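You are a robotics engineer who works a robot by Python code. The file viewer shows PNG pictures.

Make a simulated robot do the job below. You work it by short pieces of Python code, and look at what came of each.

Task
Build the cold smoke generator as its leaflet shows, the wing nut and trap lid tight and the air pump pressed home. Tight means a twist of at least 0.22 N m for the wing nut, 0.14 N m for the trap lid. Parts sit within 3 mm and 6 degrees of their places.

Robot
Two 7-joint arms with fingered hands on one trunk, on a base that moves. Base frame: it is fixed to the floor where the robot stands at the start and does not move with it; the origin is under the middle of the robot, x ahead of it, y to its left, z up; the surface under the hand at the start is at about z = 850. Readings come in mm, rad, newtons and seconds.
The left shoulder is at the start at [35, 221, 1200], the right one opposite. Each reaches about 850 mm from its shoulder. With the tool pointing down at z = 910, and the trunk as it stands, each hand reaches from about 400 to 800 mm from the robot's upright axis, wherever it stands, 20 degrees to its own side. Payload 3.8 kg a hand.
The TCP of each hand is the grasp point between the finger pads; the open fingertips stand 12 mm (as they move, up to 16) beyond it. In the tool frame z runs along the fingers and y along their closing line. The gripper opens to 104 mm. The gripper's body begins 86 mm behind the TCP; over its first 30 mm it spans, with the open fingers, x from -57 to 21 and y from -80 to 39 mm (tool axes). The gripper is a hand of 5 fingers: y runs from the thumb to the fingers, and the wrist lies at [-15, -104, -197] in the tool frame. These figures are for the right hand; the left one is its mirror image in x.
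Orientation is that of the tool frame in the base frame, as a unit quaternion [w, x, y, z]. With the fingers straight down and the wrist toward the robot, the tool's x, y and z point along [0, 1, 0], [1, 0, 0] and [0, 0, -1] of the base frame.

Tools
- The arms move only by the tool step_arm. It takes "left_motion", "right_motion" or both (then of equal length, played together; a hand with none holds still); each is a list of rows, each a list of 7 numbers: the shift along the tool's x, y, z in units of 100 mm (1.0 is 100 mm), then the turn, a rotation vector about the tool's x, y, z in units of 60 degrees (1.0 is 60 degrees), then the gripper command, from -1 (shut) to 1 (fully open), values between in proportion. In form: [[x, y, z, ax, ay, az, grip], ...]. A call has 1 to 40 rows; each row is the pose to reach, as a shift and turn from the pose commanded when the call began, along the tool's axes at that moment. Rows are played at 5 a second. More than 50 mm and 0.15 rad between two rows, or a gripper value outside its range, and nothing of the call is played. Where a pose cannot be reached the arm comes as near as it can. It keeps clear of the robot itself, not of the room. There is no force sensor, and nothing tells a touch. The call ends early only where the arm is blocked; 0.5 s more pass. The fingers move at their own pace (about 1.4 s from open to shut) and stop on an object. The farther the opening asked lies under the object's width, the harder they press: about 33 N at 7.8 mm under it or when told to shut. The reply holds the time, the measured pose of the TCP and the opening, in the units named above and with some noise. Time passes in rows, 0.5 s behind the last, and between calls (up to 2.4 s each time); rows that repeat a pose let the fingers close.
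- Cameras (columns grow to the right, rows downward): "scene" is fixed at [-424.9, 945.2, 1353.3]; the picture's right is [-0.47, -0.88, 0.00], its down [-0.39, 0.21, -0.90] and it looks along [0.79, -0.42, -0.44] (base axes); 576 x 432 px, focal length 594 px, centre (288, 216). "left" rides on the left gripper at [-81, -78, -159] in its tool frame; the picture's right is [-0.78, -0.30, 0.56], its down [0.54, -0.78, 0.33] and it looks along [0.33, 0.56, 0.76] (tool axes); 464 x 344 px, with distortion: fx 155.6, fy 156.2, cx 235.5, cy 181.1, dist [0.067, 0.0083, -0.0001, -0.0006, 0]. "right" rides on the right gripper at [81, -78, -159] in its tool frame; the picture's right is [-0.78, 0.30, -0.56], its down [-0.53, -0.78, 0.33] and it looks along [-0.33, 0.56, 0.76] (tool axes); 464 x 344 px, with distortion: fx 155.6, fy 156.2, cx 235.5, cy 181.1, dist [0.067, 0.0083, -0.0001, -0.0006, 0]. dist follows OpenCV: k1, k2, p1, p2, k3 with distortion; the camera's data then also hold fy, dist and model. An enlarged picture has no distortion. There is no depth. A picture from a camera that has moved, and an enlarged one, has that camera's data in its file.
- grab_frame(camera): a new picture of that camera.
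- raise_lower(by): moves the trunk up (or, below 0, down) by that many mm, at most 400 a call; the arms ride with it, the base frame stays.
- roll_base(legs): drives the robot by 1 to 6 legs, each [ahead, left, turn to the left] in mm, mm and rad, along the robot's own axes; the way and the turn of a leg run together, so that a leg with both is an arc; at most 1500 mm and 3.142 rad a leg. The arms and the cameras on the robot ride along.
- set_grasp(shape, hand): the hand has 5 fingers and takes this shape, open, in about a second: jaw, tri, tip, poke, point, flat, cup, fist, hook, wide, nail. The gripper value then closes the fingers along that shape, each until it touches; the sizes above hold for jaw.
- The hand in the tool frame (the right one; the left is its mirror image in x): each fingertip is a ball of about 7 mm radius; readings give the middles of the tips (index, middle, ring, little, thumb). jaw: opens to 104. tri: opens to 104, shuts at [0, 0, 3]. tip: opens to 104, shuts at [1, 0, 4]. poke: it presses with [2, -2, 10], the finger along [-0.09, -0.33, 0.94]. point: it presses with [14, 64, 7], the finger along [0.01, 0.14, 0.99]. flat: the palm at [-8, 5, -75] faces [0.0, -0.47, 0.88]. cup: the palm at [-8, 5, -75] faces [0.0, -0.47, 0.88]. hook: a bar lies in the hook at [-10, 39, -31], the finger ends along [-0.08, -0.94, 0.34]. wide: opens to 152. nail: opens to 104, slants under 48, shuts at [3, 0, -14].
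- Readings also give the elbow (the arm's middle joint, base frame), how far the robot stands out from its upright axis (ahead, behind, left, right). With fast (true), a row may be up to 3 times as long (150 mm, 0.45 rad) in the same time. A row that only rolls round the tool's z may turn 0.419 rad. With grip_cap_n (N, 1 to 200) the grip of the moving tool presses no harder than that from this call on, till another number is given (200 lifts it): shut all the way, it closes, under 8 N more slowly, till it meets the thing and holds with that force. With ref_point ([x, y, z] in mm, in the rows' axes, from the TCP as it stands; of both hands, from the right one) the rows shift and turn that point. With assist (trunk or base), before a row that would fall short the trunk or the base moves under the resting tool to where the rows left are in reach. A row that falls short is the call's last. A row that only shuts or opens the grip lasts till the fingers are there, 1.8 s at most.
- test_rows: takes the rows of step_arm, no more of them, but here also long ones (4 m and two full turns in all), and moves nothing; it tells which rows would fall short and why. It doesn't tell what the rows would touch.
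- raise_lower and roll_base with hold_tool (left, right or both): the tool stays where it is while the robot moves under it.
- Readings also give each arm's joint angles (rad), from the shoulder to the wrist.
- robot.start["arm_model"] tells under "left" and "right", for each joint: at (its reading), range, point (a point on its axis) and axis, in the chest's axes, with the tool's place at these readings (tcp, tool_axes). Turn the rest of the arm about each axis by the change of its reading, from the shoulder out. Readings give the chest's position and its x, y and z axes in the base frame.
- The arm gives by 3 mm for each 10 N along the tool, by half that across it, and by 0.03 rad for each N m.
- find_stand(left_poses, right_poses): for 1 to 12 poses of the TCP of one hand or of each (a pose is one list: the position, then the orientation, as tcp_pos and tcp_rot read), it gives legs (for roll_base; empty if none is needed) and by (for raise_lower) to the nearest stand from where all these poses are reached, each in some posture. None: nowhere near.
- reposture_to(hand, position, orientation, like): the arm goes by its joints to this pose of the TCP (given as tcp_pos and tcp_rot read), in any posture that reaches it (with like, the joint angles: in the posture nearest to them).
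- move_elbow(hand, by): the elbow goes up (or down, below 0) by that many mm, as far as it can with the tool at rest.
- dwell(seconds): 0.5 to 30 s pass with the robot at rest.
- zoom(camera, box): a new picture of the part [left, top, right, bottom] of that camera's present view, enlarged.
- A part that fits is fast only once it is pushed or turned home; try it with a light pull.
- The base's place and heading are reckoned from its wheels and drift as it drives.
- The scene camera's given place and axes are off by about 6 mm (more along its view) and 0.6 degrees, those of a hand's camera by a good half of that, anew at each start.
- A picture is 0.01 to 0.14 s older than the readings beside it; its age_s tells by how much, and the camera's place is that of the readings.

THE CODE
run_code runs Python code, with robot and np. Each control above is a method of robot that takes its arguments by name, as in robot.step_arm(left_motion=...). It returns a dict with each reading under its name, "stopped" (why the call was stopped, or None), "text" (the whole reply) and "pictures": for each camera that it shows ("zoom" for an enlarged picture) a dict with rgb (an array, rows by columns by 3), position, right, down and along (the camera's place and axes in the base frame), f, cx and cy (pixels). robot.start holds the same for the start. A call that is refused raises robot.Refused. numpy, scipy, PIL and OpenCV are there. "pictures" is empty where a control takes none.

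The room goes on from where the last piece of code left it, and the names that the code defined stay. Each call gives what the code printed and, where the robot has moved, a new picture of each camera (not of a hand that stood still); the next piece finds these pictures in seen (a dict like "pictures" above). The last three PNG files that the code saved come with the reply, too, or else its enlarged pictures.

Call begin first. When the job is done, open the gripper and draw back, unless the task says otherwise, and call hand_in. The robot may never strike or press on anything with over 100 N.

Request:
begin()

```text
The code runs in /workdir/runs/start0.
clock: 0.0
left_tcp_pos: [356.6, 477.0, 1160.0]
left_tcp_rot: [0.001, 0.707, 0.707, -0.001]
left_gripper_width: 103.8
left_shape: jaw
left_fingertips: [[-6.5, 58.2, 2.7], [11.0, 59.7, 3.4], [28.6, 60.0, -0.1], [43.0, 57.3, -18.9], [-0.2, -58.8, 1.7]]
left_joint angles: [-0.201, 1.203, 1.066, 2.019, 1.417, -1.752, 0.12]
left_elbow: [26.2, 501.0, 1119.3]
right_tcp_pos: [472.5, 31.5, 1091.1]
right_tcp_rot: [0.001, 0.707, 0.707, 0.0]
right_gripper_width: 103.5
right_shape: jaw
right_fingertips: [[6.2, 57.9, 3.1], [-10.9, 58.3, 4.4], [-28.1, 59.3, 0.5], [-43.8, 56.7, -19.0], [-0.5, -58.8, 2.6]]
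right_joint angles: [1.494, 0.314, -1.157, 1.864, -2.295, 1.843, -1.861]
right_elbow: [321.3, -288.2, 1164.8]
trunk travel left (down, up): [-275.0, 181.0]
robot x, y, heading: [-4.2, -1.4, -0.0]
stands out: [549.0, 316.0, 563.0, 348.0]
chest position: [-4.2, -0.1, 1203.6]
chest axes: [[0.9961, 0.0, -0.0879], [0.0, 1.0, -0.0001], [0.0879, 0.0001, 0.9961]]
at 0 s; pictures: scene, right, left
```

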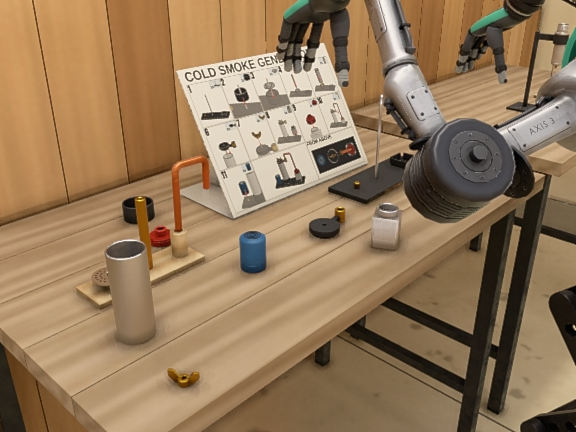

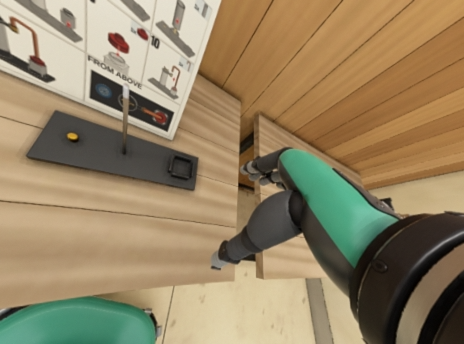

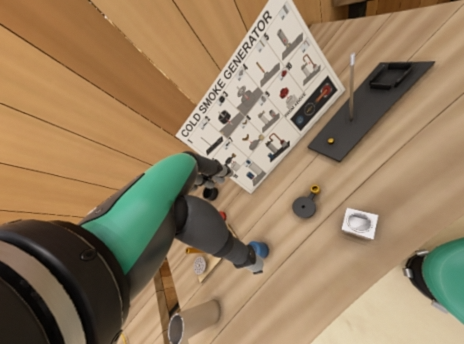

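```python
from PIL import Image
import cv2, os
def save(p,name,scale=1):
    im=Image.fromarray(p['rgb'].astype(np.uint8))
    if scale!=1: im=im.resize((int(im.width*scale),int(im.height*scale)),Image.LANCZOS)
    im.save(name)
print(robot.start.keys())
print(robot.start['arm_model'])
r=robot.zoom(camera='scene',box=[170,40,380,220]); save(r['pictures']['zoom'],'a.png',2)
print(r['text']); print({k:v for k,v in r['pictures']['zoom'].items() if k!='rgb'}, r['pictures']['zoom']['rgb'].shape)
r=robot.zoom(camera='left',box=[170,0,350,200]); save(r['pictures']['zoom'],'b.png',2)
```

```text
dict_keys(['stopped', 'text', 'clock', 'left_tcp_pos', 'left_tcp_rot', 'left_gripper_width', 'left_shape', 'left_fingertips', 'left_joint angles', 'left_elbow', 'right_tcp_pos', 'right_tcp_rot', 'right_gripper_width', 'right_shape', 'right_fingertips', 'right_joint angles', 'right_elbow', 'trunk travel left (down, up)', 'robot x, y, heading', 'stands out', 'chest position', 'chest axes', 'pictures', 'arm_model'])
{'left': {'at': [-0.20019, 1.20166, 1.06605, 2.01865, 1.41651, -1.75179, 0.12095], 'range': [[-1.15192, 2.96706], [-0.40143, 2.56563], [-2.56563, 2.56563], [0.03491, 2.51327], [-2.86234, 2.86234], [-2.00713, 2.00713], [-3.00197, 3.00197]], 'point': [[39.8, 151.9, 0.3], [39.8, 220.9, 0.3], [33.5, 302.7, -30.7], [37.6, 502.7, -82.1], [107.3, 519.0, 0.1], [242.1, 492.4, 175.8], [279.0, 492.4, 135.0]], 'axis': [[0.0, -1.0, -0.0001], [0.9801, 0.0, -0.1986], [0.0717, -0.9327, 0.3534], [0.7683, -0.1744, -0.6159], [-0.6044, 0.1194, -0.7877], [-0.0903, -0.9926, -0.0811], [-0.6698, 0.0003, 0.7425]], 'slides': [False, False, False, False, False, False, False], 'tcp': [363.5, 477.4, -11.5], 'tool_axes': [[0.0007, 1.0, 0.0002], [0.9961, -0.0007, 0.0881], [0.0881, 0.0002, -0.9961]]}, 'right':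 {'at': [1.49383, 0.31329, -1.1575, 1.86471, -2.29563, 1.84307, -1.86], 'range': [[-1.15192, 2.96706], [-0.40143, 2.56563], [-2.56563, 2.56563], [0.03491, 2.51327], [-2.86234, 2.86234], [-2.00713, 2.00713], [-3.00197, 3.00197]], 'point': [[39.8, -152.2, 0.2], [39.8, -221.3, 0.2], [122.9, -248.3, -6.2], [326.0, -285.5, -9.9], [358.0, -189.9, 31.5], [363.4, 16.0, 117.1], [400.2, 16.0, 76.3]], 'axis': [[0.0, -1.0, -0.0001], [-0.0767, 0.0001, -0.9971], [0.9485, -0.3082, -0.073], [-0.0531, -0.3822, 0.9226], [0.0241, 0.9231, 0.3838], [-0.7121, 0.2853, -0.6415], [0.6693, 0.0001, -0.743]], 'slides': [False, False, False, False, False, False, False], 'tcp': [484.7, 31.1, -70.2], 'tool_axes': [[0.0, 1.0, 0.0002], [0.9962, 0.0, 0.0874], [0.0874, 0.0002, -0.9962]]}}
2.40 times; it has an f, cx and cy of its own
{'position': array([-424.9,  945.2, 1353.3]), 'right': array([-0.471 , -0.8821,  0.    ]), 'down': array([-0.3872,  0.2068, -0.8985]), 'along': array([ 0.7926, -0.4232, -0.439 ]), 'f': 1424.3, 'cx': 319.2, 'cy': 422.4, 'age_s': 0.081} (432, 576, 3)
at 0 s; pictures: a.png, b.png
```

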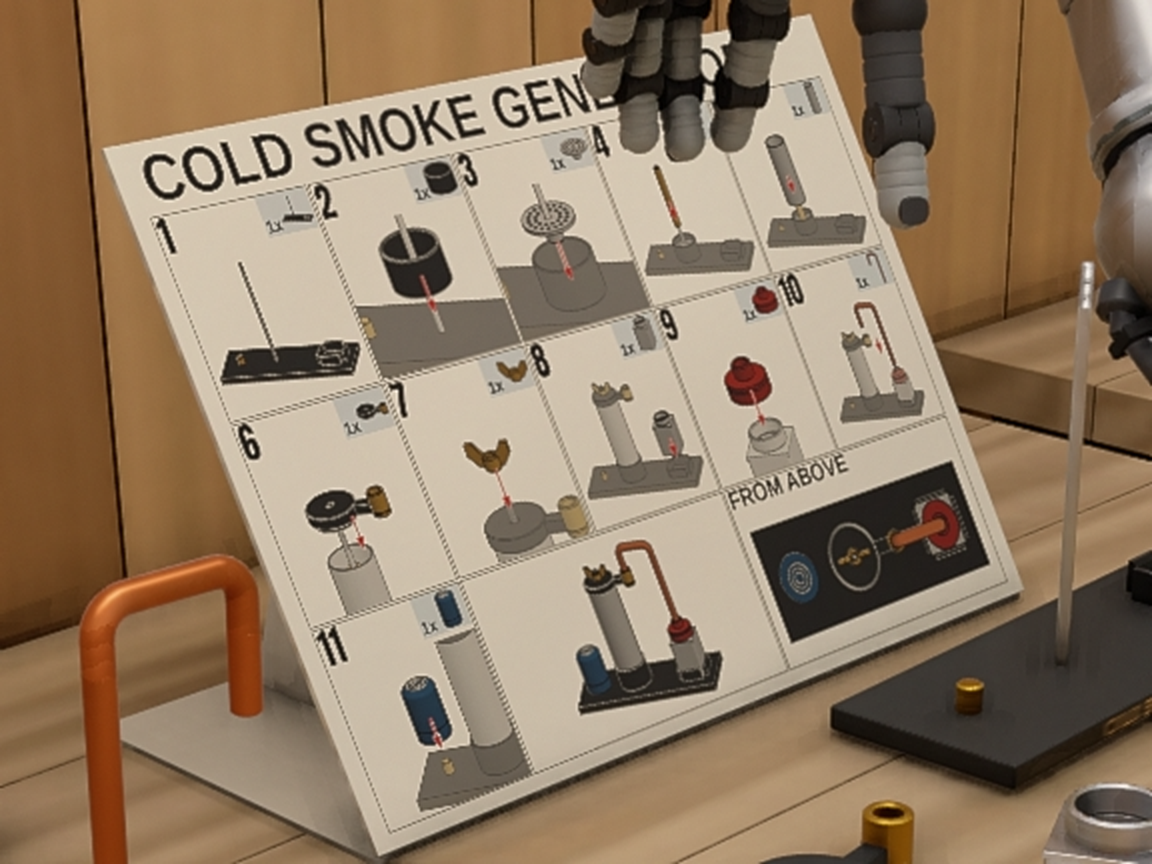

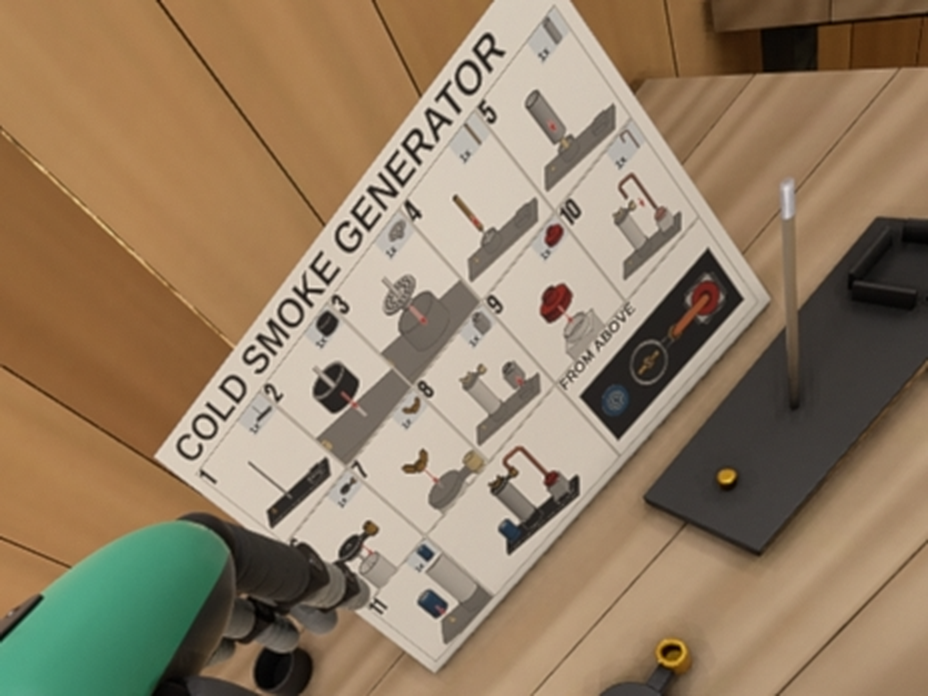

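```python
def zm(cam,box,name,scale=2):
    r=robot.zoom(camera=cam,box=[int(b) for b in box]); p=r['pictures']['zoom']; save(p,name,scale); return p
z1=zm('scene',[180,70,276,142],'a.png')
z2=zm('scene',[260,55,356,127],'b.png')
z3=zm('scene',[200,130,296,202],'c.png')
```

```text
at 0 s; pictures: a.png, b.png, c.png
```

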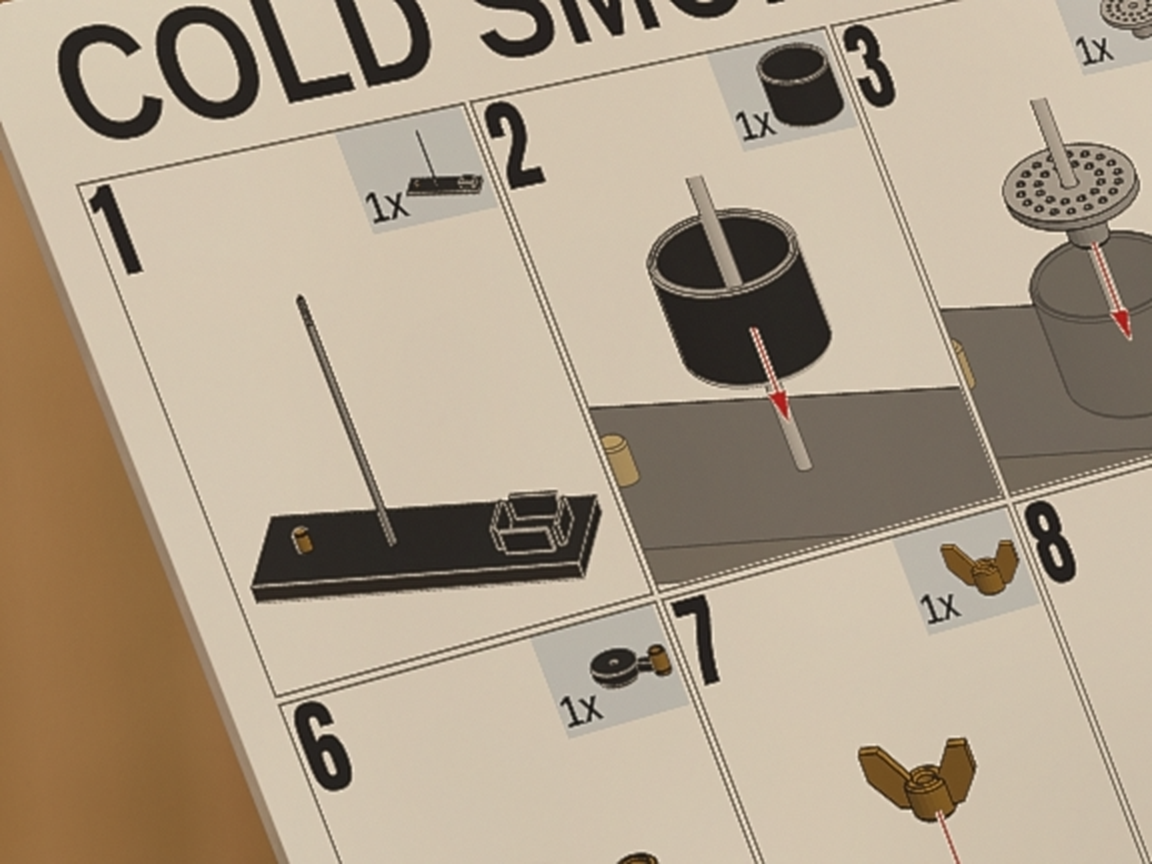

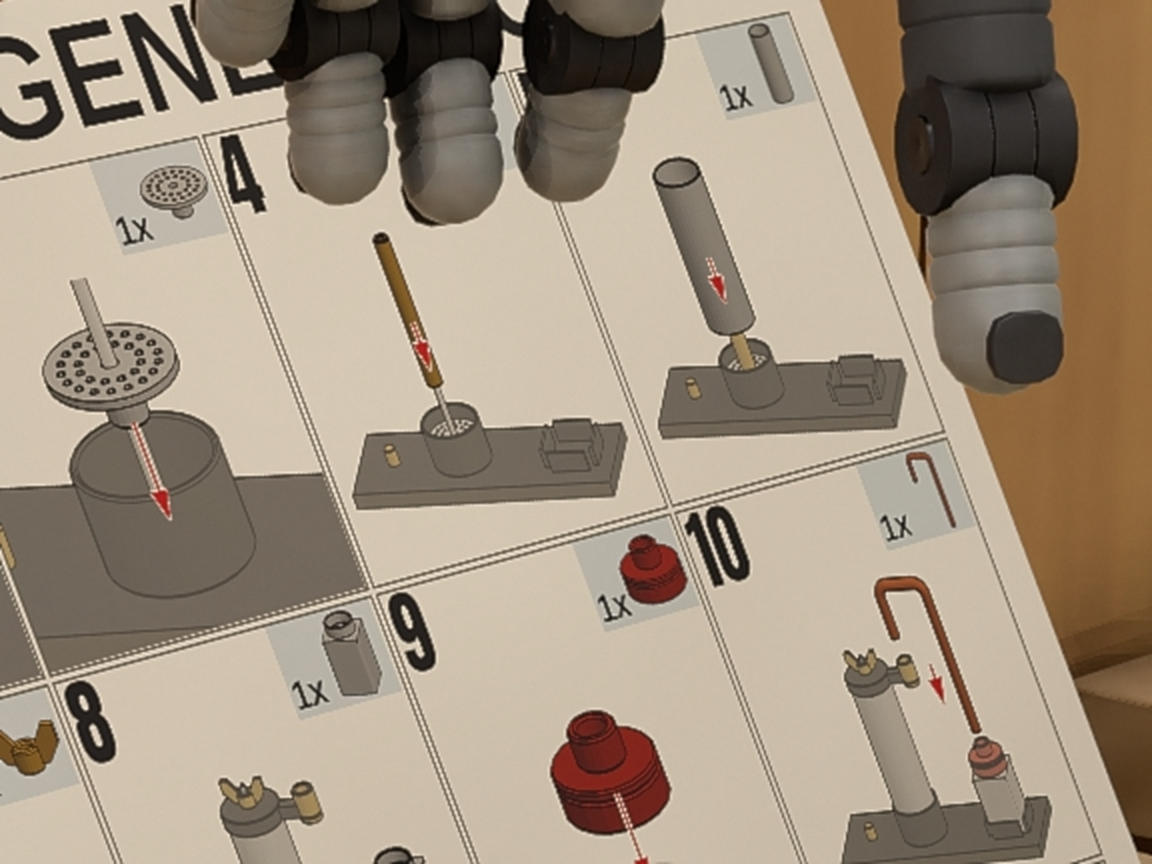

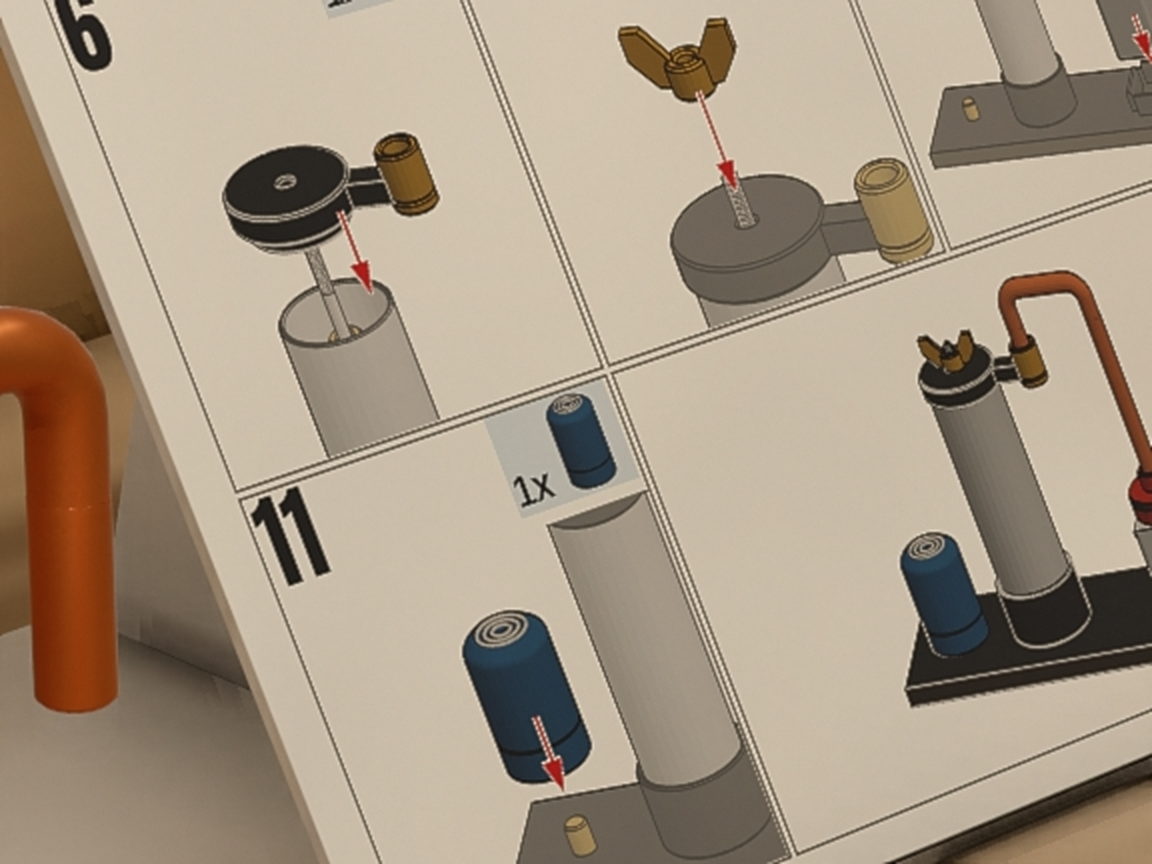

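```python
z1=zm('scene',[272,112,368,184],'a.png')
z2=zm('scene',[70,150,270,300],'b.png')
z3=zm('scene',[290,130,450,250],'c.png')
```

```text
at 0 s; pictures: a.png, b.png, c.png
```

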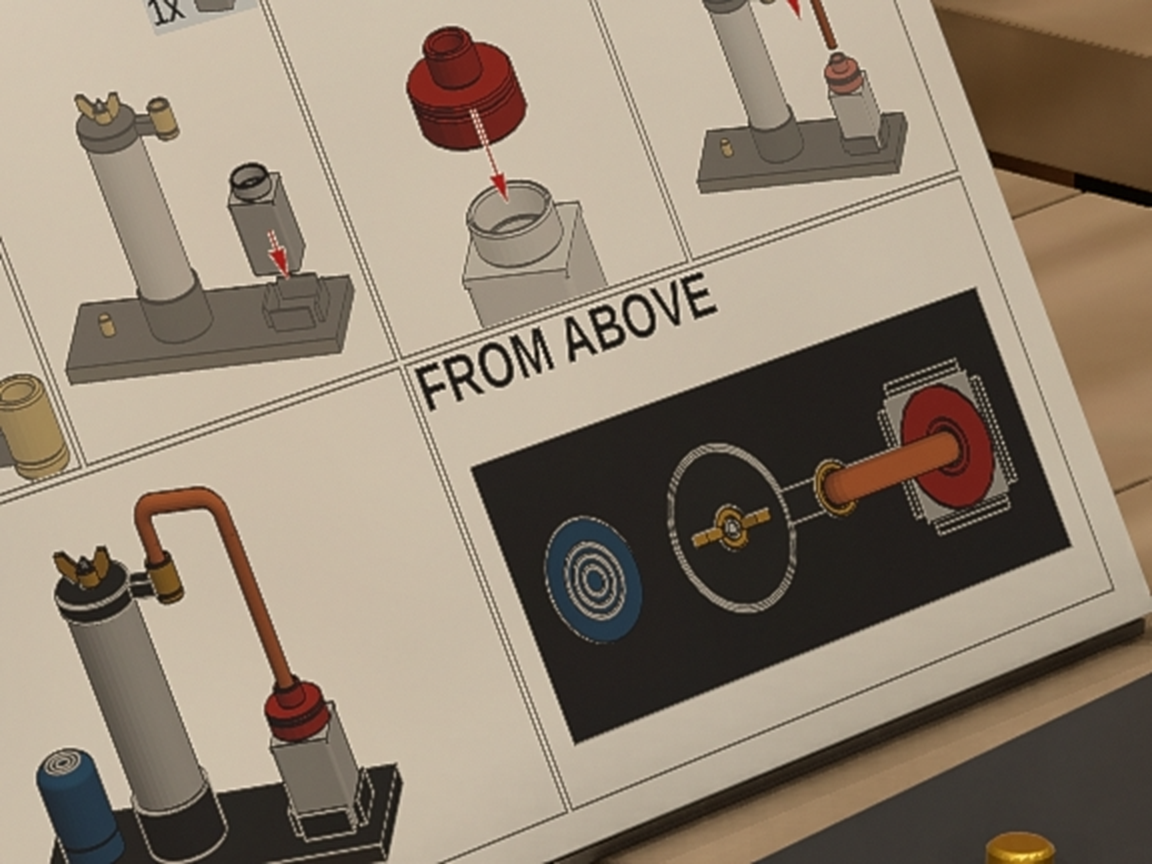

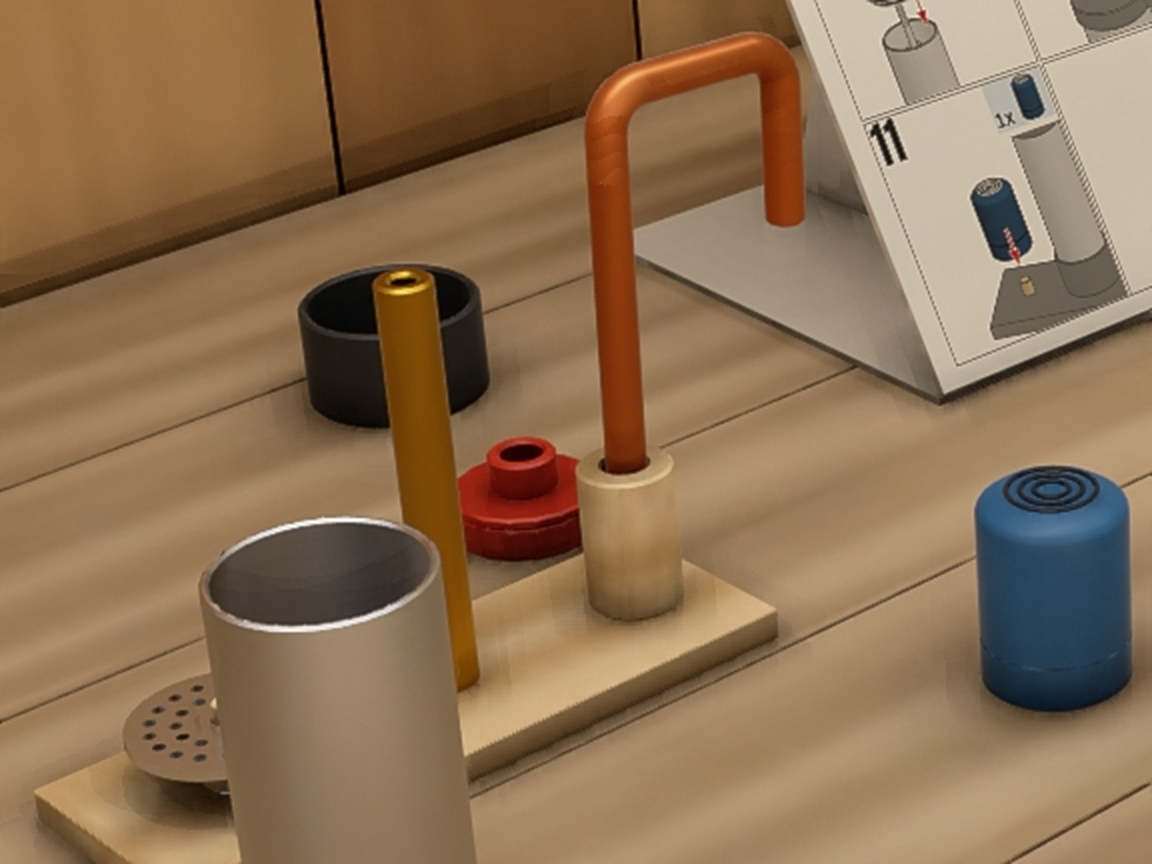

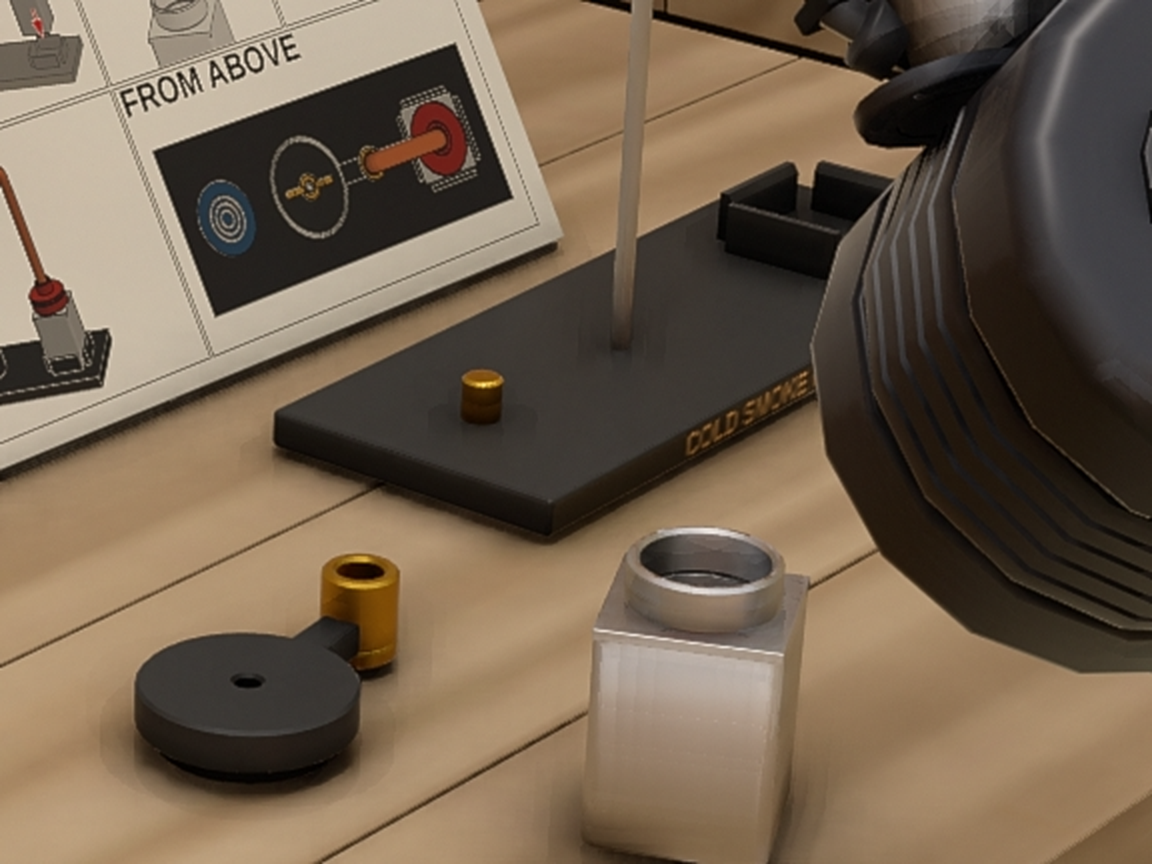

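```python
from scipy.spatial.transform import Rotation as Rot
np.set_printoptions(precision=1,suppress=True,linewidth=160)
def ray(p,u,v):
    if p.get('dist') is not None:
        K=np.array([[p['f'],0,p['cx']],[0,p.get('fy',p['f']),p['cy']],[0,0,1.]])
        x,y=cv2.undistortPointsIter(np.array([[[u,v]]],float),K,np.array(p['dist'],float),None,None,(cv2.TERM_CRITERIA_COUNT,50,1e-9))[0,0]
    else:
        x=(u-p['cx'])/p['f']; y=(v-p['cy'])/p['f']
    d=np.array(p['along'])+x*np.array(p['right'])+y*np.array(p['down'])
    return np.array(p['position'],float),d/np.linalg.norm(d)
def onz(p,u,v,z):
    o,d=ray(p,u,v); return o+d*(z-o[2])/d[2]
def proj(p,P):
    q=np.array(P,float)-np.array(p['position'])
    M=np.array([p['right'],p['down'],p['along']]); c=q@M.T
    x=c[...,0]/c[...,2]; y=c[...,1]/c[...,2]
    if p.get('dist') is not None:
        k1,k2,p1,p2,k3=p['dist']; r2=x*x+y*y; s=1+k1*r2+k2*r2*r2+k3*r2**3
        x,y=x*s+2*p1*x*y+p2*(r2+2*x*x), y*s+p1*(r2+2*y*y)+2*p2*x*y
    return np.stack([p['cx']+p['f']*x,p['cy']+p.get('fy',p['f'])*y],-1)
def tri(obs):
    A=np.zeros((3,3)); b=np.zeros(3); R=[]
    for p,u,v in obs:
        o,d=ray(p,u,v); M=np.eye(3)-np.outer(d,d); A+=M; b+=M@o; R.append((M,o))
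    X=np.linalg.solve(A,b); return X,[round(float(np.linalg.norm(M@(X-o))),2) for M,o in R]
S=robot.start['pictures']
for k in S: print(k,{a:b for a,b in S[k].items() if a!='rgb'})
sc=S['scene']
for n,(u,v) in dict(rodbase=(376,179),nip=(357,188),cup=(139,218),red=(161,243),barrel=(135,333),wing=(184,384),pump=(253,267),lid=(324,232),jar=(385,244),brass=(150,268),pipe=(180,254),grate=(102,288),tabcorner=(549,170),tab2=(0,340),tab3=(160,431)).items():
    print(n,onz(sc,u,v,850))
print(tri([(sc,381,96),(S['left'],353,55),(S['right'],126,86)]))
print(tri([(sc,357,183),(S['left'],331,141),(S['right'],72,136)]))
print(tri([(sc,376,179),(S['left'],351,120),(S['right'],125,153)]))
```

```text
scene {'position': array([-424.9,  945.2, 1353.3]), 'right': array([-0.5, -0.9,  0. ]), 'down': array([-0.4,  0.2, -0.9]), 'along': array([ 0.8, -0.4, -0.4]), 'f': 593.5, 'cx': 288.0, 'cy': 216.0, 'age_s': 0.081}
right {'position': array([ 394.5,  113.5, 1248.5]), 'right': array([ 0.3, -0.8,  0.6]), 'down': array([-0.8, -0.5, -0.3]), 'along': array([ 0.6, -0.3, -0.8]), 'f': 155.6, 'cx': 235.5, 'cy': 181.1, 'fy': 156.2, 'dist': array([ 0.1,  0. , -0. , -0. ,  0. ]), 'model': 'radial', 'age_s': 0.033}
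left {'position': array([ 278.5,  396.7, 1318.8]), 'right': array([-0.3, -0.8, -0.6]), 'down': array([-0.8,  0.5, -0.3]), 'along': array([ 0.6,  0.3, -0.8]), 'f': 155.6, 'cx': 235.5, 'cy': 181.1, 'fy': 156.2, 'dist': array([ 0.1,  0. , -0. , -0. ,  0. ]), 'model': 'radial', 'age_s': 0.043}
rodbase [556.6 200.2 850. ]
nip [534.6 265.6 850. ]
cup [610.7 716.3 850. ]
red [493.6 709.2 850. ]
barrel [259.4 818.6 850. ]
wing [130.8 792.7 850. ]
pump [342.5 600.6 850. ]
lid [393.9 433.3 850. ]
jar [304.2 362.2 850. ]
brass [419.1 750.8 850. ]
pipe [440.3 692.4 850. ]
grate [395.5 833.5 850. ]
tabcorner [ 413.8 -181.9  850. ]
tab2 [330.2 983.8 850. ]
tab3 [ 71.4 841.2 850. ]
(array([ 558.5,  211.5, 1045.3]), [11.25, 2.25, 9.12])
(array([532.5, 280. , 872.1]), [11.51, 1.11, 10.8])
(array([561.8, 210.1, 857.1]), [12.43, 2.06, 10.45])
at 0 s; pictures: none, as the robot has not moved
```

```python
import time
for k in ['left_tcp_pos','left_tcp_rot','left_joint angles','chest axes']: print(k,repr(robot.start[k]), list(np.ravel(robot.start[k])))
print([list(S['left'][k]) for k in ['position','right','down','along','dist']])
r=robot.grab_frame(camera='right'); print(r.keys()); save(r['pictures']['right'],'a.png',2.5)
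r=robot.grab_frame(camera='left'); save(r['pictures']['left'],'b.png',2.5)
r=robot.grab_frame(camera='scene'); save(r['pictures']['scene'],'c.png',2)
print(r['text'])
```

```text
left_tcp_pos [356.6, 477.0, 1160.0] [np.float64(356.6), np.float64(477.0), np.float64(1160.0)]
left_tcp_rot [0.001, 0.707, 0.707, -0.001] [np.float64(0.001), np.float64(0.707), np.float64(0.707), np.float64(-0.001)]
left_joint angles [-0.201, 1.203, 1.066, 2.019, 1.417, -1.752, 0.12] [np.float64(-0.201), np.float64(1.203), np.float64(1.066), np.float64(2.019), np.float64(1.417), np.float64(-1.752), np.float64(0.12)]
chest axes [[0.9961, 0.0, -0.0879], [0.0, 1.0, -0.0001], [0.0879, 0.0001, 0.9961]] [np.float64(0.9961), np.float64(0.0), np.float64(-0.0879), np.float64(0.0), np.float64(1.0), np.float64(-0.0001), np.float64(0.0879), np.float64(0.0001), np.float64(0.9961)]
[[np.float64(278.5), np.float64(396.7), np.float64(1318.8)], [np.float64(-0.2948), np.float64(-0.7757), np.float64(-0.5581)], [np.float64(-0.7765), np.float64(0.5349), np.float64(-0.3332)], [np.float64(0.5569), np.float64(0.335), np.float64(-0.76)], [np.float64(0.067), np.float64(0.0083), np.float64(-0.0001), np.float64(-0.0006), np.float64(0.0)]]
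dict_keys(['stopped', 'text', 'taken', 'pictures'])
taken
at 0 s; pictures: a.png, b.png, c.png
```

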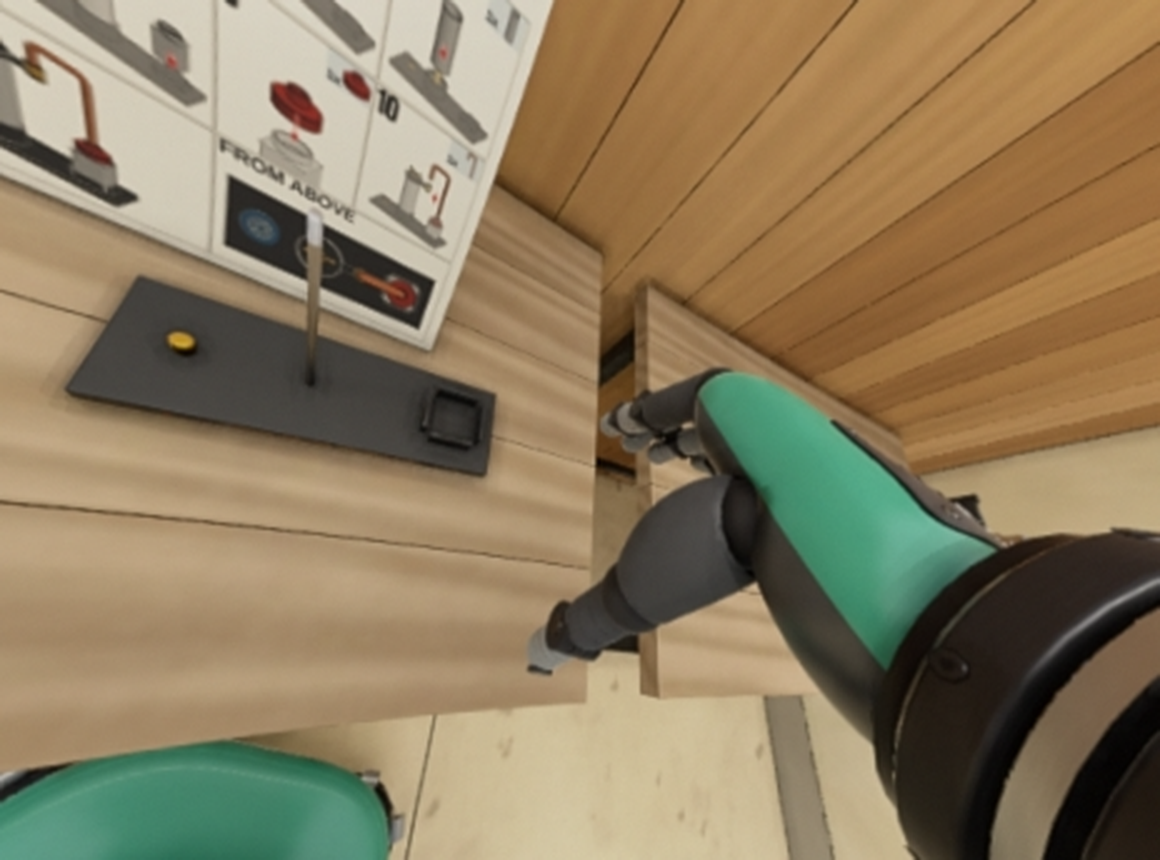

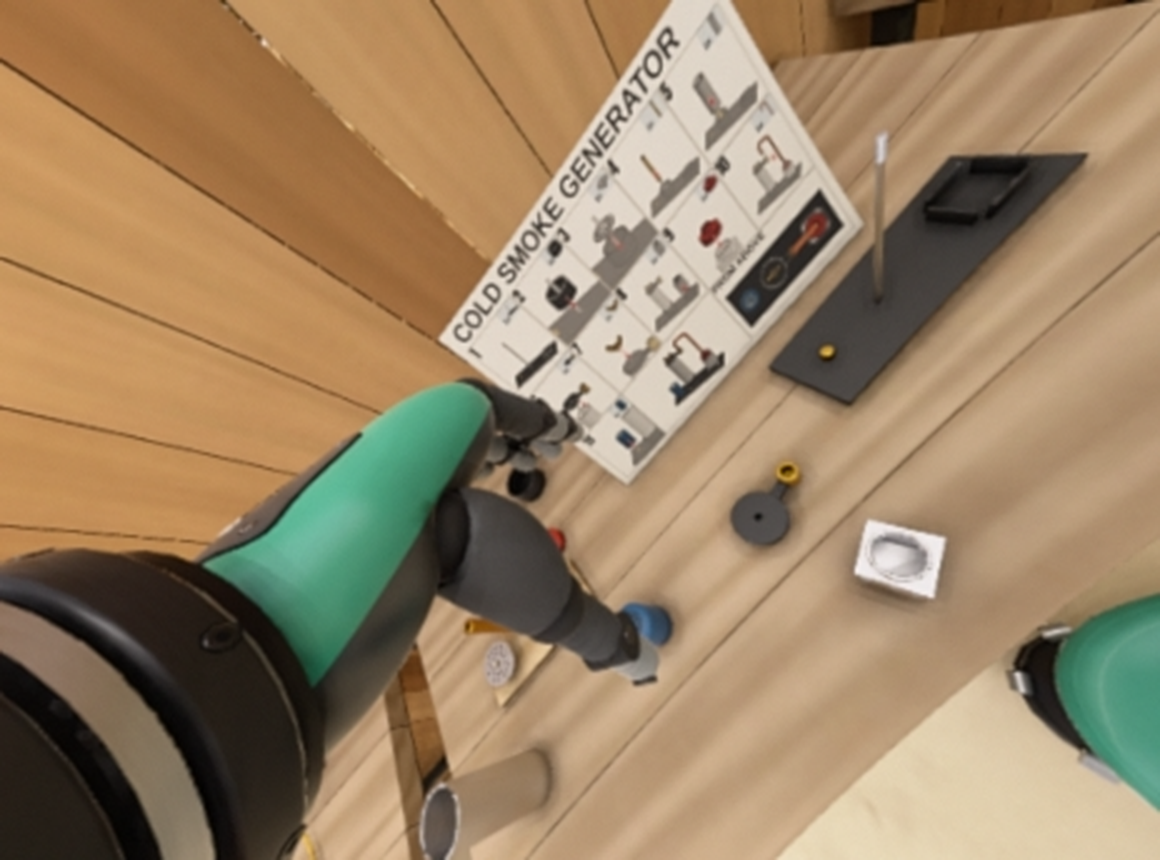

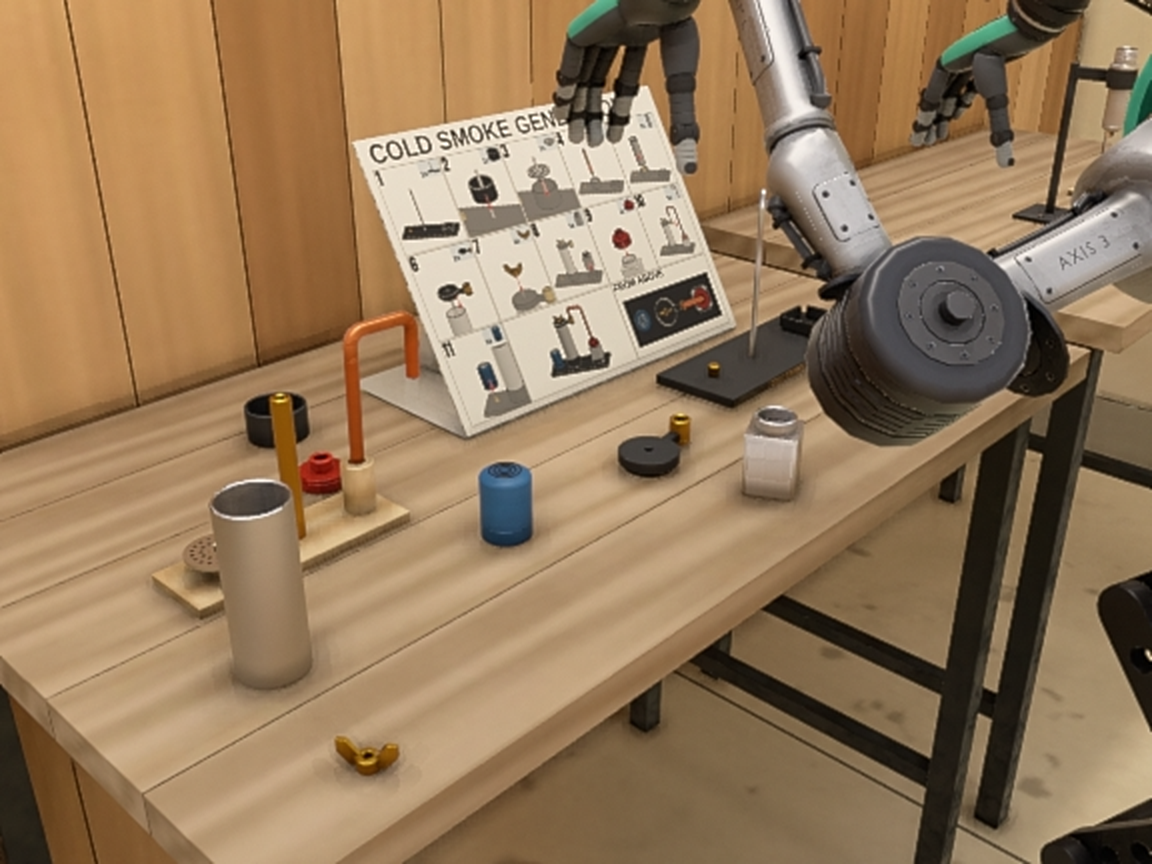

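```python
from scipy.optimize import least_squares
AM=robot.start['arm_model']
def q2R(q): return Rot.from_quat([q[1],q[2],q[3],q[0]]).as_matrix()
def R2q(R):
    x,y,z,w=Rot.from_matrix(R).as_quat(); return [float(w),float(x),float(y),float(z)]
def rv(v): return Rot.from_rotvec(v).as_matrix()
def Rz(d): return rv([0,0,np.radians(d)])
def Ry(d): return rv([0,np.radians(d),0])
def Rx(d): return rv([np.radians(d),0,0])
R0=np.array([[0,1,0],[1,0,0],[0,0,-1.]]).T
def fk(h,q):
    m=AM[h]; R=np.eye(3); t=np.zeros(3); pts=[]
    for i in range(7):
        a=np.array(m['axis'][i]); a/=np.linalg.norm(a); p=np.array(m['point'][i]); Ri=rv(a*(q[i]-m['at'][i]))
        pts.append(R@p+t); t=R@(p-Ri@p)+t; R=R@Ri
    return R@np.array(m['tcp'])+t, R@np.array(m['tool_axes']).T, np.array(pts)
def ik(h,P,R,C,Rc,q0,wq=1.0):
    Pl=Rc.T@(np.array(P)-C); Rl=Rc.T@R; lo,hi=np.array(AM[h]['range']).T
    def f(q):
        p,r,_=fk(h,q); return np.r_[p-Pl,200*Rot.from_matrix(r@Rl.T).as_rotvec(),wq*(q-q0)]
    s=least_squares(f,np.clip(q0,lo+.06,hi-.06),bounds=(lo+.05,hi-.05),max_nfev=60)
    return s.x,np.linalg.norm(s.fun[:6]),fk(h,s.x)[2]@Rc.T+C
def ori(h,yaw,th=0,pitch=0):
    # yaw about vertical; th: tilt about closing line so that the index side is up; pitch: fingers tip forward
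    s=1 if h=='left' else -1
    return Rz(yaw)@R0@Rx(-pitch)@Ry(-s*th)
print(ori('left',0,40)[2], ori('right',0,40)[2], ori('left',0,0,30)[:,2])
rp=S['right']
for u,v in [(586,700),(602,253),(240,740),(500,187)]: print(onz(rp,u/2.5,v/2.5,850))
print([onz(sc,u/2,v/2,850) for u,v in [(1088,350),(215,862),(0,655),(150,795),(0,450),(400,330)]])
print([onz(sc,u/2,v/2,0) for u,v in [(985,822),(645,728),(1045,840)]])
print([onz(sc,u/2,v/2,z) for z in (150,250,350) for u,v in [(1045,840)]])
print('leaflet',tri([(sc,352/2,141/2),(S['left'],440/2.5,340/2.5)]),tri([(sc,468/2,436/2),(S['left'],627/2.5,483/2.5)]),tri([(sc,735/2,326/2),(S['left'],861/2.5,226/2.5),(rp,431/2.5,349/2.5)]))
```

```text
[-0.6  0.  -0.8] [ 0.6  0.  -0.8] [ 0.5  0.  -0.9]
[ 424.9 -157.4  850. ]
[1056.5   49.4  850. ]
[335.6  97.8 850. ]
[994.4 225.7 850. ]
[array([ 397.9, -147. ,  850. ]), array([ 98.9, 892.5, 850. ]), array([360.5, 981.4, 850. ]), array([169.7, 914.6, 850. ]), array([704.1, 954.1, 850. ]), array([821.2, 513.7, 850. ])]
[array([ 502.4, -269.8,    0. ]), array([939.8,  82. ,   0. ]), array([ 431.8, -322.7,    0. ])]
[array([ 336.8, -182.2,  150. ]), array([273.5, -88.5, 250. ]), array([210.2,   5.2, 350. ])]
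leaflet (array([ 667.1,  603.6, 1114. ]), [5.43, 5.43]) (array([533. , 558. , 851.3]), [6.74, 6.74]) (array([668.4, 158.4, 849.4]), [12.86, 3.01, 10.66])
at 0 s; pictures: none, as the robot has not moved
```

```python
last=dict(robot.start); cmd={}; grip={'left':1.0,'right':1.0}
def upd(r):
    for k,v in r.items():
        if k not in('pictures',): last[k]=v
    if r.get('stopped'): print('STOPPED:',r['stopped'])
    return r
def pose(h): return np.array(last[h+'_tcp_pos'],float), q2R(last[h+'_tcp_rot'])
def sync(*hs):
    for h in hs or ('left','right'): cmd[h]=pose(h)
sync()
def err(h):
    P,R=pose(h); return P-cmd[h][0], np.degrees(Rot.from_matrix(R@cmd[h][1].T).as_rotvec())
def st(*hs):
    for h in hs or ('left','right'):
        e,a=err(h); print(h,pose(h)[0],'err',e,np.round(a,2).tolist(),'w',last[h+'_gripper_width'],'elb',last[h+'_elbow'],'q',last[h+'_joint angles'])
def rows_for(h,poses,grips):
    P0,Rr=cmd[h]
    return [[*map(float,Rr.T@(P-P0)/100),*map(float,Rot.from_matrix(Rr.T@R).as_rotvec()/(np.pi/3)),float(g)] for (P,R),g in zip(poses,grips)]
def interp(A,B,step=25,astep=0.1,n=None):
    (P0,Ra),(P1,Rb)=A,B; w=Rot.from_matrix(Ra.T@Rb).as_rotvec()
    if n is None: n=max(1,int(np.ceil(max(np.linalg.norm(P1-P0)/step,np.linalg.norm(w)/astep)-1e-6)))
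    return [(P0+(P1-P0)*i/n,Ra@rv(w*i/n)) for i in range(1,n+1)]
def play(h,poses,g=None,**kw):
    if g is None: g=grip[h]
    gs=list(g) if np.ndim(g) else [g]*len(poses)
    for i in range(0,len(poses),40):
        ps=poses[i:i+40]; r=upd(robot.step_arm(**{h+'_motion':rows_for(h,ps,gs[i:i+40])},**kw))
        cmd[h]=(ps[-1][0].copy(),ps[-1][1].copy()); grip[h]=gs[i:i+40][-1]
        if r['stopped'] or 'short' in r['text']:
            print(r['text']); sync(h); raise RuntimeError('move ended early')
    return r
def path(h,wps,step=25,astep=0.1):
    A=cmd[h]; out=[]
    for w in wps:
        P,R=w if isinstance(w,tuple) else (w,None)
        B=(A[0] if P is None else np.array(P,float),A[1] if R is None else R); out+=interp(A,B,step,astep); A=B
    return out
def go(h,P=None,R=None,g=None,step=25,astep=0.1,**kw): return play(h,path(h,[(P,R)],step,astep),g,**kw)
def via(h,wps,g=None,step=25,astep=0.1,**kw): return play(h,path(h,wps,step,astep),g,**kw)
def rel(h,d,**kw): return go(h,cmd[h][0]+np.array(d,float),**kw)
def test(h,wps):
    ps=path(h,wps,45,0.14)
    if len(ps)>40: ps=[ps[int(round(i))] for i in np.linspace(0,len(ps)-1,40)]
    r=robot.test_rows(**{h+'_motion':rows_for(h,ps,[grip[h]]*len(ps))}); return r['text']
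def wait(s=0.5): return upd(robot.dwell(seconds=s))
r=rel('right',[-30,0,80]); print(r['text']); st()
r=upd(robot.roll_base(legs=[[-20,190,0],[0,0,np.radians(19)]])); print(r['text']); sync()
```

```text
clock: 1.4
left_tcp_pos: [357.2, 477.3, 1159.1]
left_tcp_rot: [0.001, 0.708, 0.706, -0.001]
left_gripper_width: 103.8
left_shape: jaw
left_fingertips: [[-6.5, 58.2, 2.7], [11.0, 59.7, 3.4], [28.6, 60.0, -0.1], [43.0, 57.3, -18.9], [-0.2, -58.8, 1.7]]
left_joint angles: [-0.209, 1.189, 1.056, 2.025, 1.405, -1.74, 0.117]
left_elbow: [25.0, 501.1, 1119.6]
right_tcp_pos: [441.9, 29.6, 1172.2]
right_tcp_rot: [0.0, 0.707, 0.707, 0.0]
right_gripper_width: 103.6
right_shape: jaw
right_fingertips: [[6.2, 57.9, 3.1], [-10.9, 58.3, 4.4], [-28.1, 59.3, 0.5], [-43.8, 56.7, -19.0], [-0.5, -58.8, 2.6]]
right_joint angles: [1.787, 0.337, -1.22, 1.861, -2.0, 1.848, -1.765]
right_elbow: [314.5, -290.8, 1252.6]
right joints allow a turn about the tool's z of: [1.92, -1.047]
trunk travel left (down, up): [-275.0, 181.0]
robot x, y, heading: [-4.3, -1.4, -0.0]
stands out: [519.0, 316.0, 562.0, 353.0]
chest position: [-5.3, 0.7, 1209.8]
chest axes: [[0.9966, 0.0, -0.0829], [0.0, 1.0, -0.0001], [0.0829, 0.0001, 0.9966]]
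left [ 357.2  477.3 1159.1] err [ 0.6  0.3 -0.9] [0.0, -0.0, -0.16] w 103.8 elb [25.0, 501.1, 1119.6] q [-0.209, 1.189, 1.056, 2.025, 1.405, -1.74, 0.117]
right [ 441.9   29.6 1172.2] err [-0.6 -1.9  1.1] [0.08, 0.08, 0.0] w 103.6 elb [314.5, -290.8, 1252.6] q [1.787, 0.337, -1.22, 1.861, -2.0, 1.848, -1.765]
clock: 4.5
left_tcp_pos: [152.9, 759.8, 1160.6]
left_tcp_rot: [0.0, 0.575, 0.818, 0.0]
left_gripper_width: 103.8
left_shape: jaw
left_fingertips: [[-6.5, 58.2, 2.7], [11.0, 59.7, 3.4], [28.6, 60.0, -0.1], [43.0, 57.3, -18.9], [-0.2, -58.8, 1.7]]
left_joint angles: [-0.208, 1.19, 1.058, 2.025, 1.407, -1.742, 0.117]
left_elbow: [-167.3, 667.7, 1121.5]
right_tcp_pos: [386.4, 368.0, 1172.5]
right_tcp_rot: [0.0, 0.575, 0.818, -0.001]
right_gripper_width: 103.6
right_shape: jaw
right_fingertips: [[6.2, 57.9, 3.1], [-10.9, 58.3, 4.4], [-28.1, 59.3, 0.5], [-43.8, 56.7, -19.0], [-0.5, -58.8, 2.6]]
right_joint angles: [1.787, 0.337, -1.22, 1.861, -2.0, 1.848, -1.765]
right_elbow: [375.5, 26.9, 1256.5]
trunk travel left (down, up): [-280.0, 176.0]
robot x, y, heading: [-16.4, 188.3, 0.343]
stands out: [519.0, 352.0, 561.0, 354.0]
chest position: [-25.2, 187.3, 1208.3]
chest axes: [[0.9372, 0.3387, -0.0829], [-0.3399, 0.9405, 0.0003], [0.0781, 0.0279, 0.9966]]
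at 5 s; pictures: scene, right, left
```

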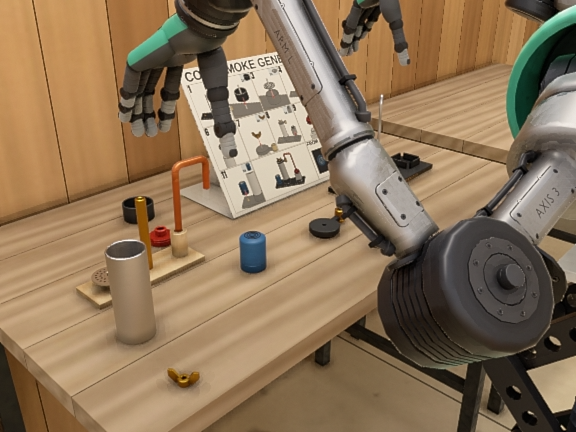

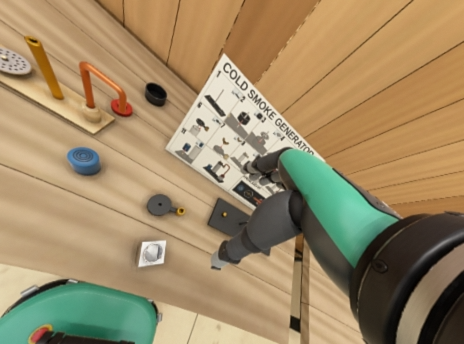

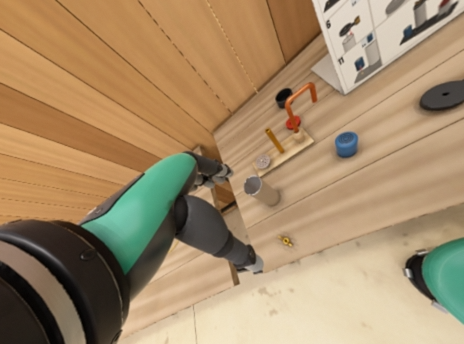

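```python
np.set_printoptions(precision=2,suppress=True,linewidth=170)
L=[]
for i in range(6):
    r=wait(0.5); g=robot.grab_frame(camera='left')['pictures']['left']
    print(r['left_tcp_pos'],r['left_tcp_rot'],g['position'],np.round(g['along'],4).tolist(),r['right_tcp_pos'],r['chest position'],r['robot x, y, heading'])
for i in range(3):
    t=time.time(); z=robot.zoom(camera='left',box=[200+i*30,50,280+i*30,110])['pictures']['zoom']; print(time.time()-t,z['rgb'].shape,{k:(np.round(v,4).tolist() if k!='model' else v) for k,v in z.items() if k!='rgb'})
for h in ('left','right'):
    g=robot.grab_frame(camera=h)['pictures'][h]; P,R=pose(h)
    print(R.T@(g['position']-P), np.round(np.array([g['right'],g['down'],g['along']])@R,4).tolist())
```

```text
[153.2, 760.0, 1160.4] [0.0, 0.575, 0.818, 0.0] [ 107.2  657.  1319. ] [0.4089, 0.5024, -0.7619] [386.4, 368.0, 1172.4] [-25.3, 187.7, 1208.3] [-16.4, 188.3, 0.341]
[153.2, 760.1, 1160.4] [0.0, 0.575, 0.818, 0.0] [ 107.1  657.1 1318.9] [0.409, 0.5023, -0.7618] [386.4, 368.1, 1172.4] [-25.4, 187.8, 1208.3] [-16.4, 188.3, 0.341]
[153.2, 760.1, 1160.4] [0.0, 0.575, 0.818, 0.0] [ 107.1  657.1 1318.9] [0.409, 0.5023, -0.7618] [386.3, 368.1, 1172.4] [-25.4, 187.8, 1208.3] [-16.4, 188.3, 0.341]
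[153.1, 760.1, 1160.4] [0.0, 0.575, 0.818, 0.0] [ 107.1  657.1 1318.9] [0.409, 0.5023, -0.7618] [386.3, 368.1, 1172.4] [-25.4, 187.8, 1208.3] [-16.4, 188.3, 0.341]
[153.1, 760.1, 1160.4] [0.0, 0.575, 0.818, 0.0] [ 107.1  657.1 1318.9] [0.4091, 0.5023, -0.7618] [386.3, 368.1, 1172.5] [-25.4, 187.8, 1208.3] [-16.4, 188.3, 0.341]
[153.1, 760.1, 1160.4] [0.0, 0.575, 0.818, 0.0] [ 107.1  657.1 1318.9] [0.4091, 0.5023, -0.7618] [386.3, 368.1, 1172.4] [-25.4, 187.8, 1208.3] [-16.4, 188.3, 0.341]
0.6625974178314209 (348, 464, 3) {'position': [107.1, 657.1, 1318.9], 'right': [-0.0152, -0.8309, -0.5561], 'down': [-0.9124, 0.239, -0.3323], 'along': [0.4091, 0.5023, -0.7618], 'f': 918.6, 'cx': 205.7, 'cy': 747.4, 'age_s': 0.023}
0.6451857089996338 (348, 464, 3) {'position': [107.1, 657.1, 1318.9], 'right': [-0.0152, -0.8309, -0.5561], 'down': [-0.9124, 0.239, -0.3323], 'along': [0.4091, 0.5023, -0.7618], 'f': 927.0, 'cx': 32.0, 'cy': 750.8, 'age_s': 0.023}
0.5973894596099854 (348, 464, 3) {'position': [107.1, 657.1, 1318.9], 'right': [-0.0152, -0.8309, -0.5561], 'down': [-0.9124, 0.239, -0.3323], 'along': [0.4091, 0.5023, -0.7618], 'f': 939.4, 'cx': -141.4, 'cy': 755.1, 'age_s': 0.023}
[ -81.34  -78.16 -158.5 ] [[-0.7767, -0.2956, 0.5561], [0.5338, -0.7776, 0.3323], [0.3341, 0.555, 0.7618]]
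[  82.9   -77.28 -157.97] [[-0.7774, 0.295, -0.5555], [-0.5334, -0.7771, 0.3339], [-0.3333, 0.5558, 0.7616]]
at 8 s; pictures: scene, 028_zoom.png, 029_zoom.png, 030_zoom.png
```

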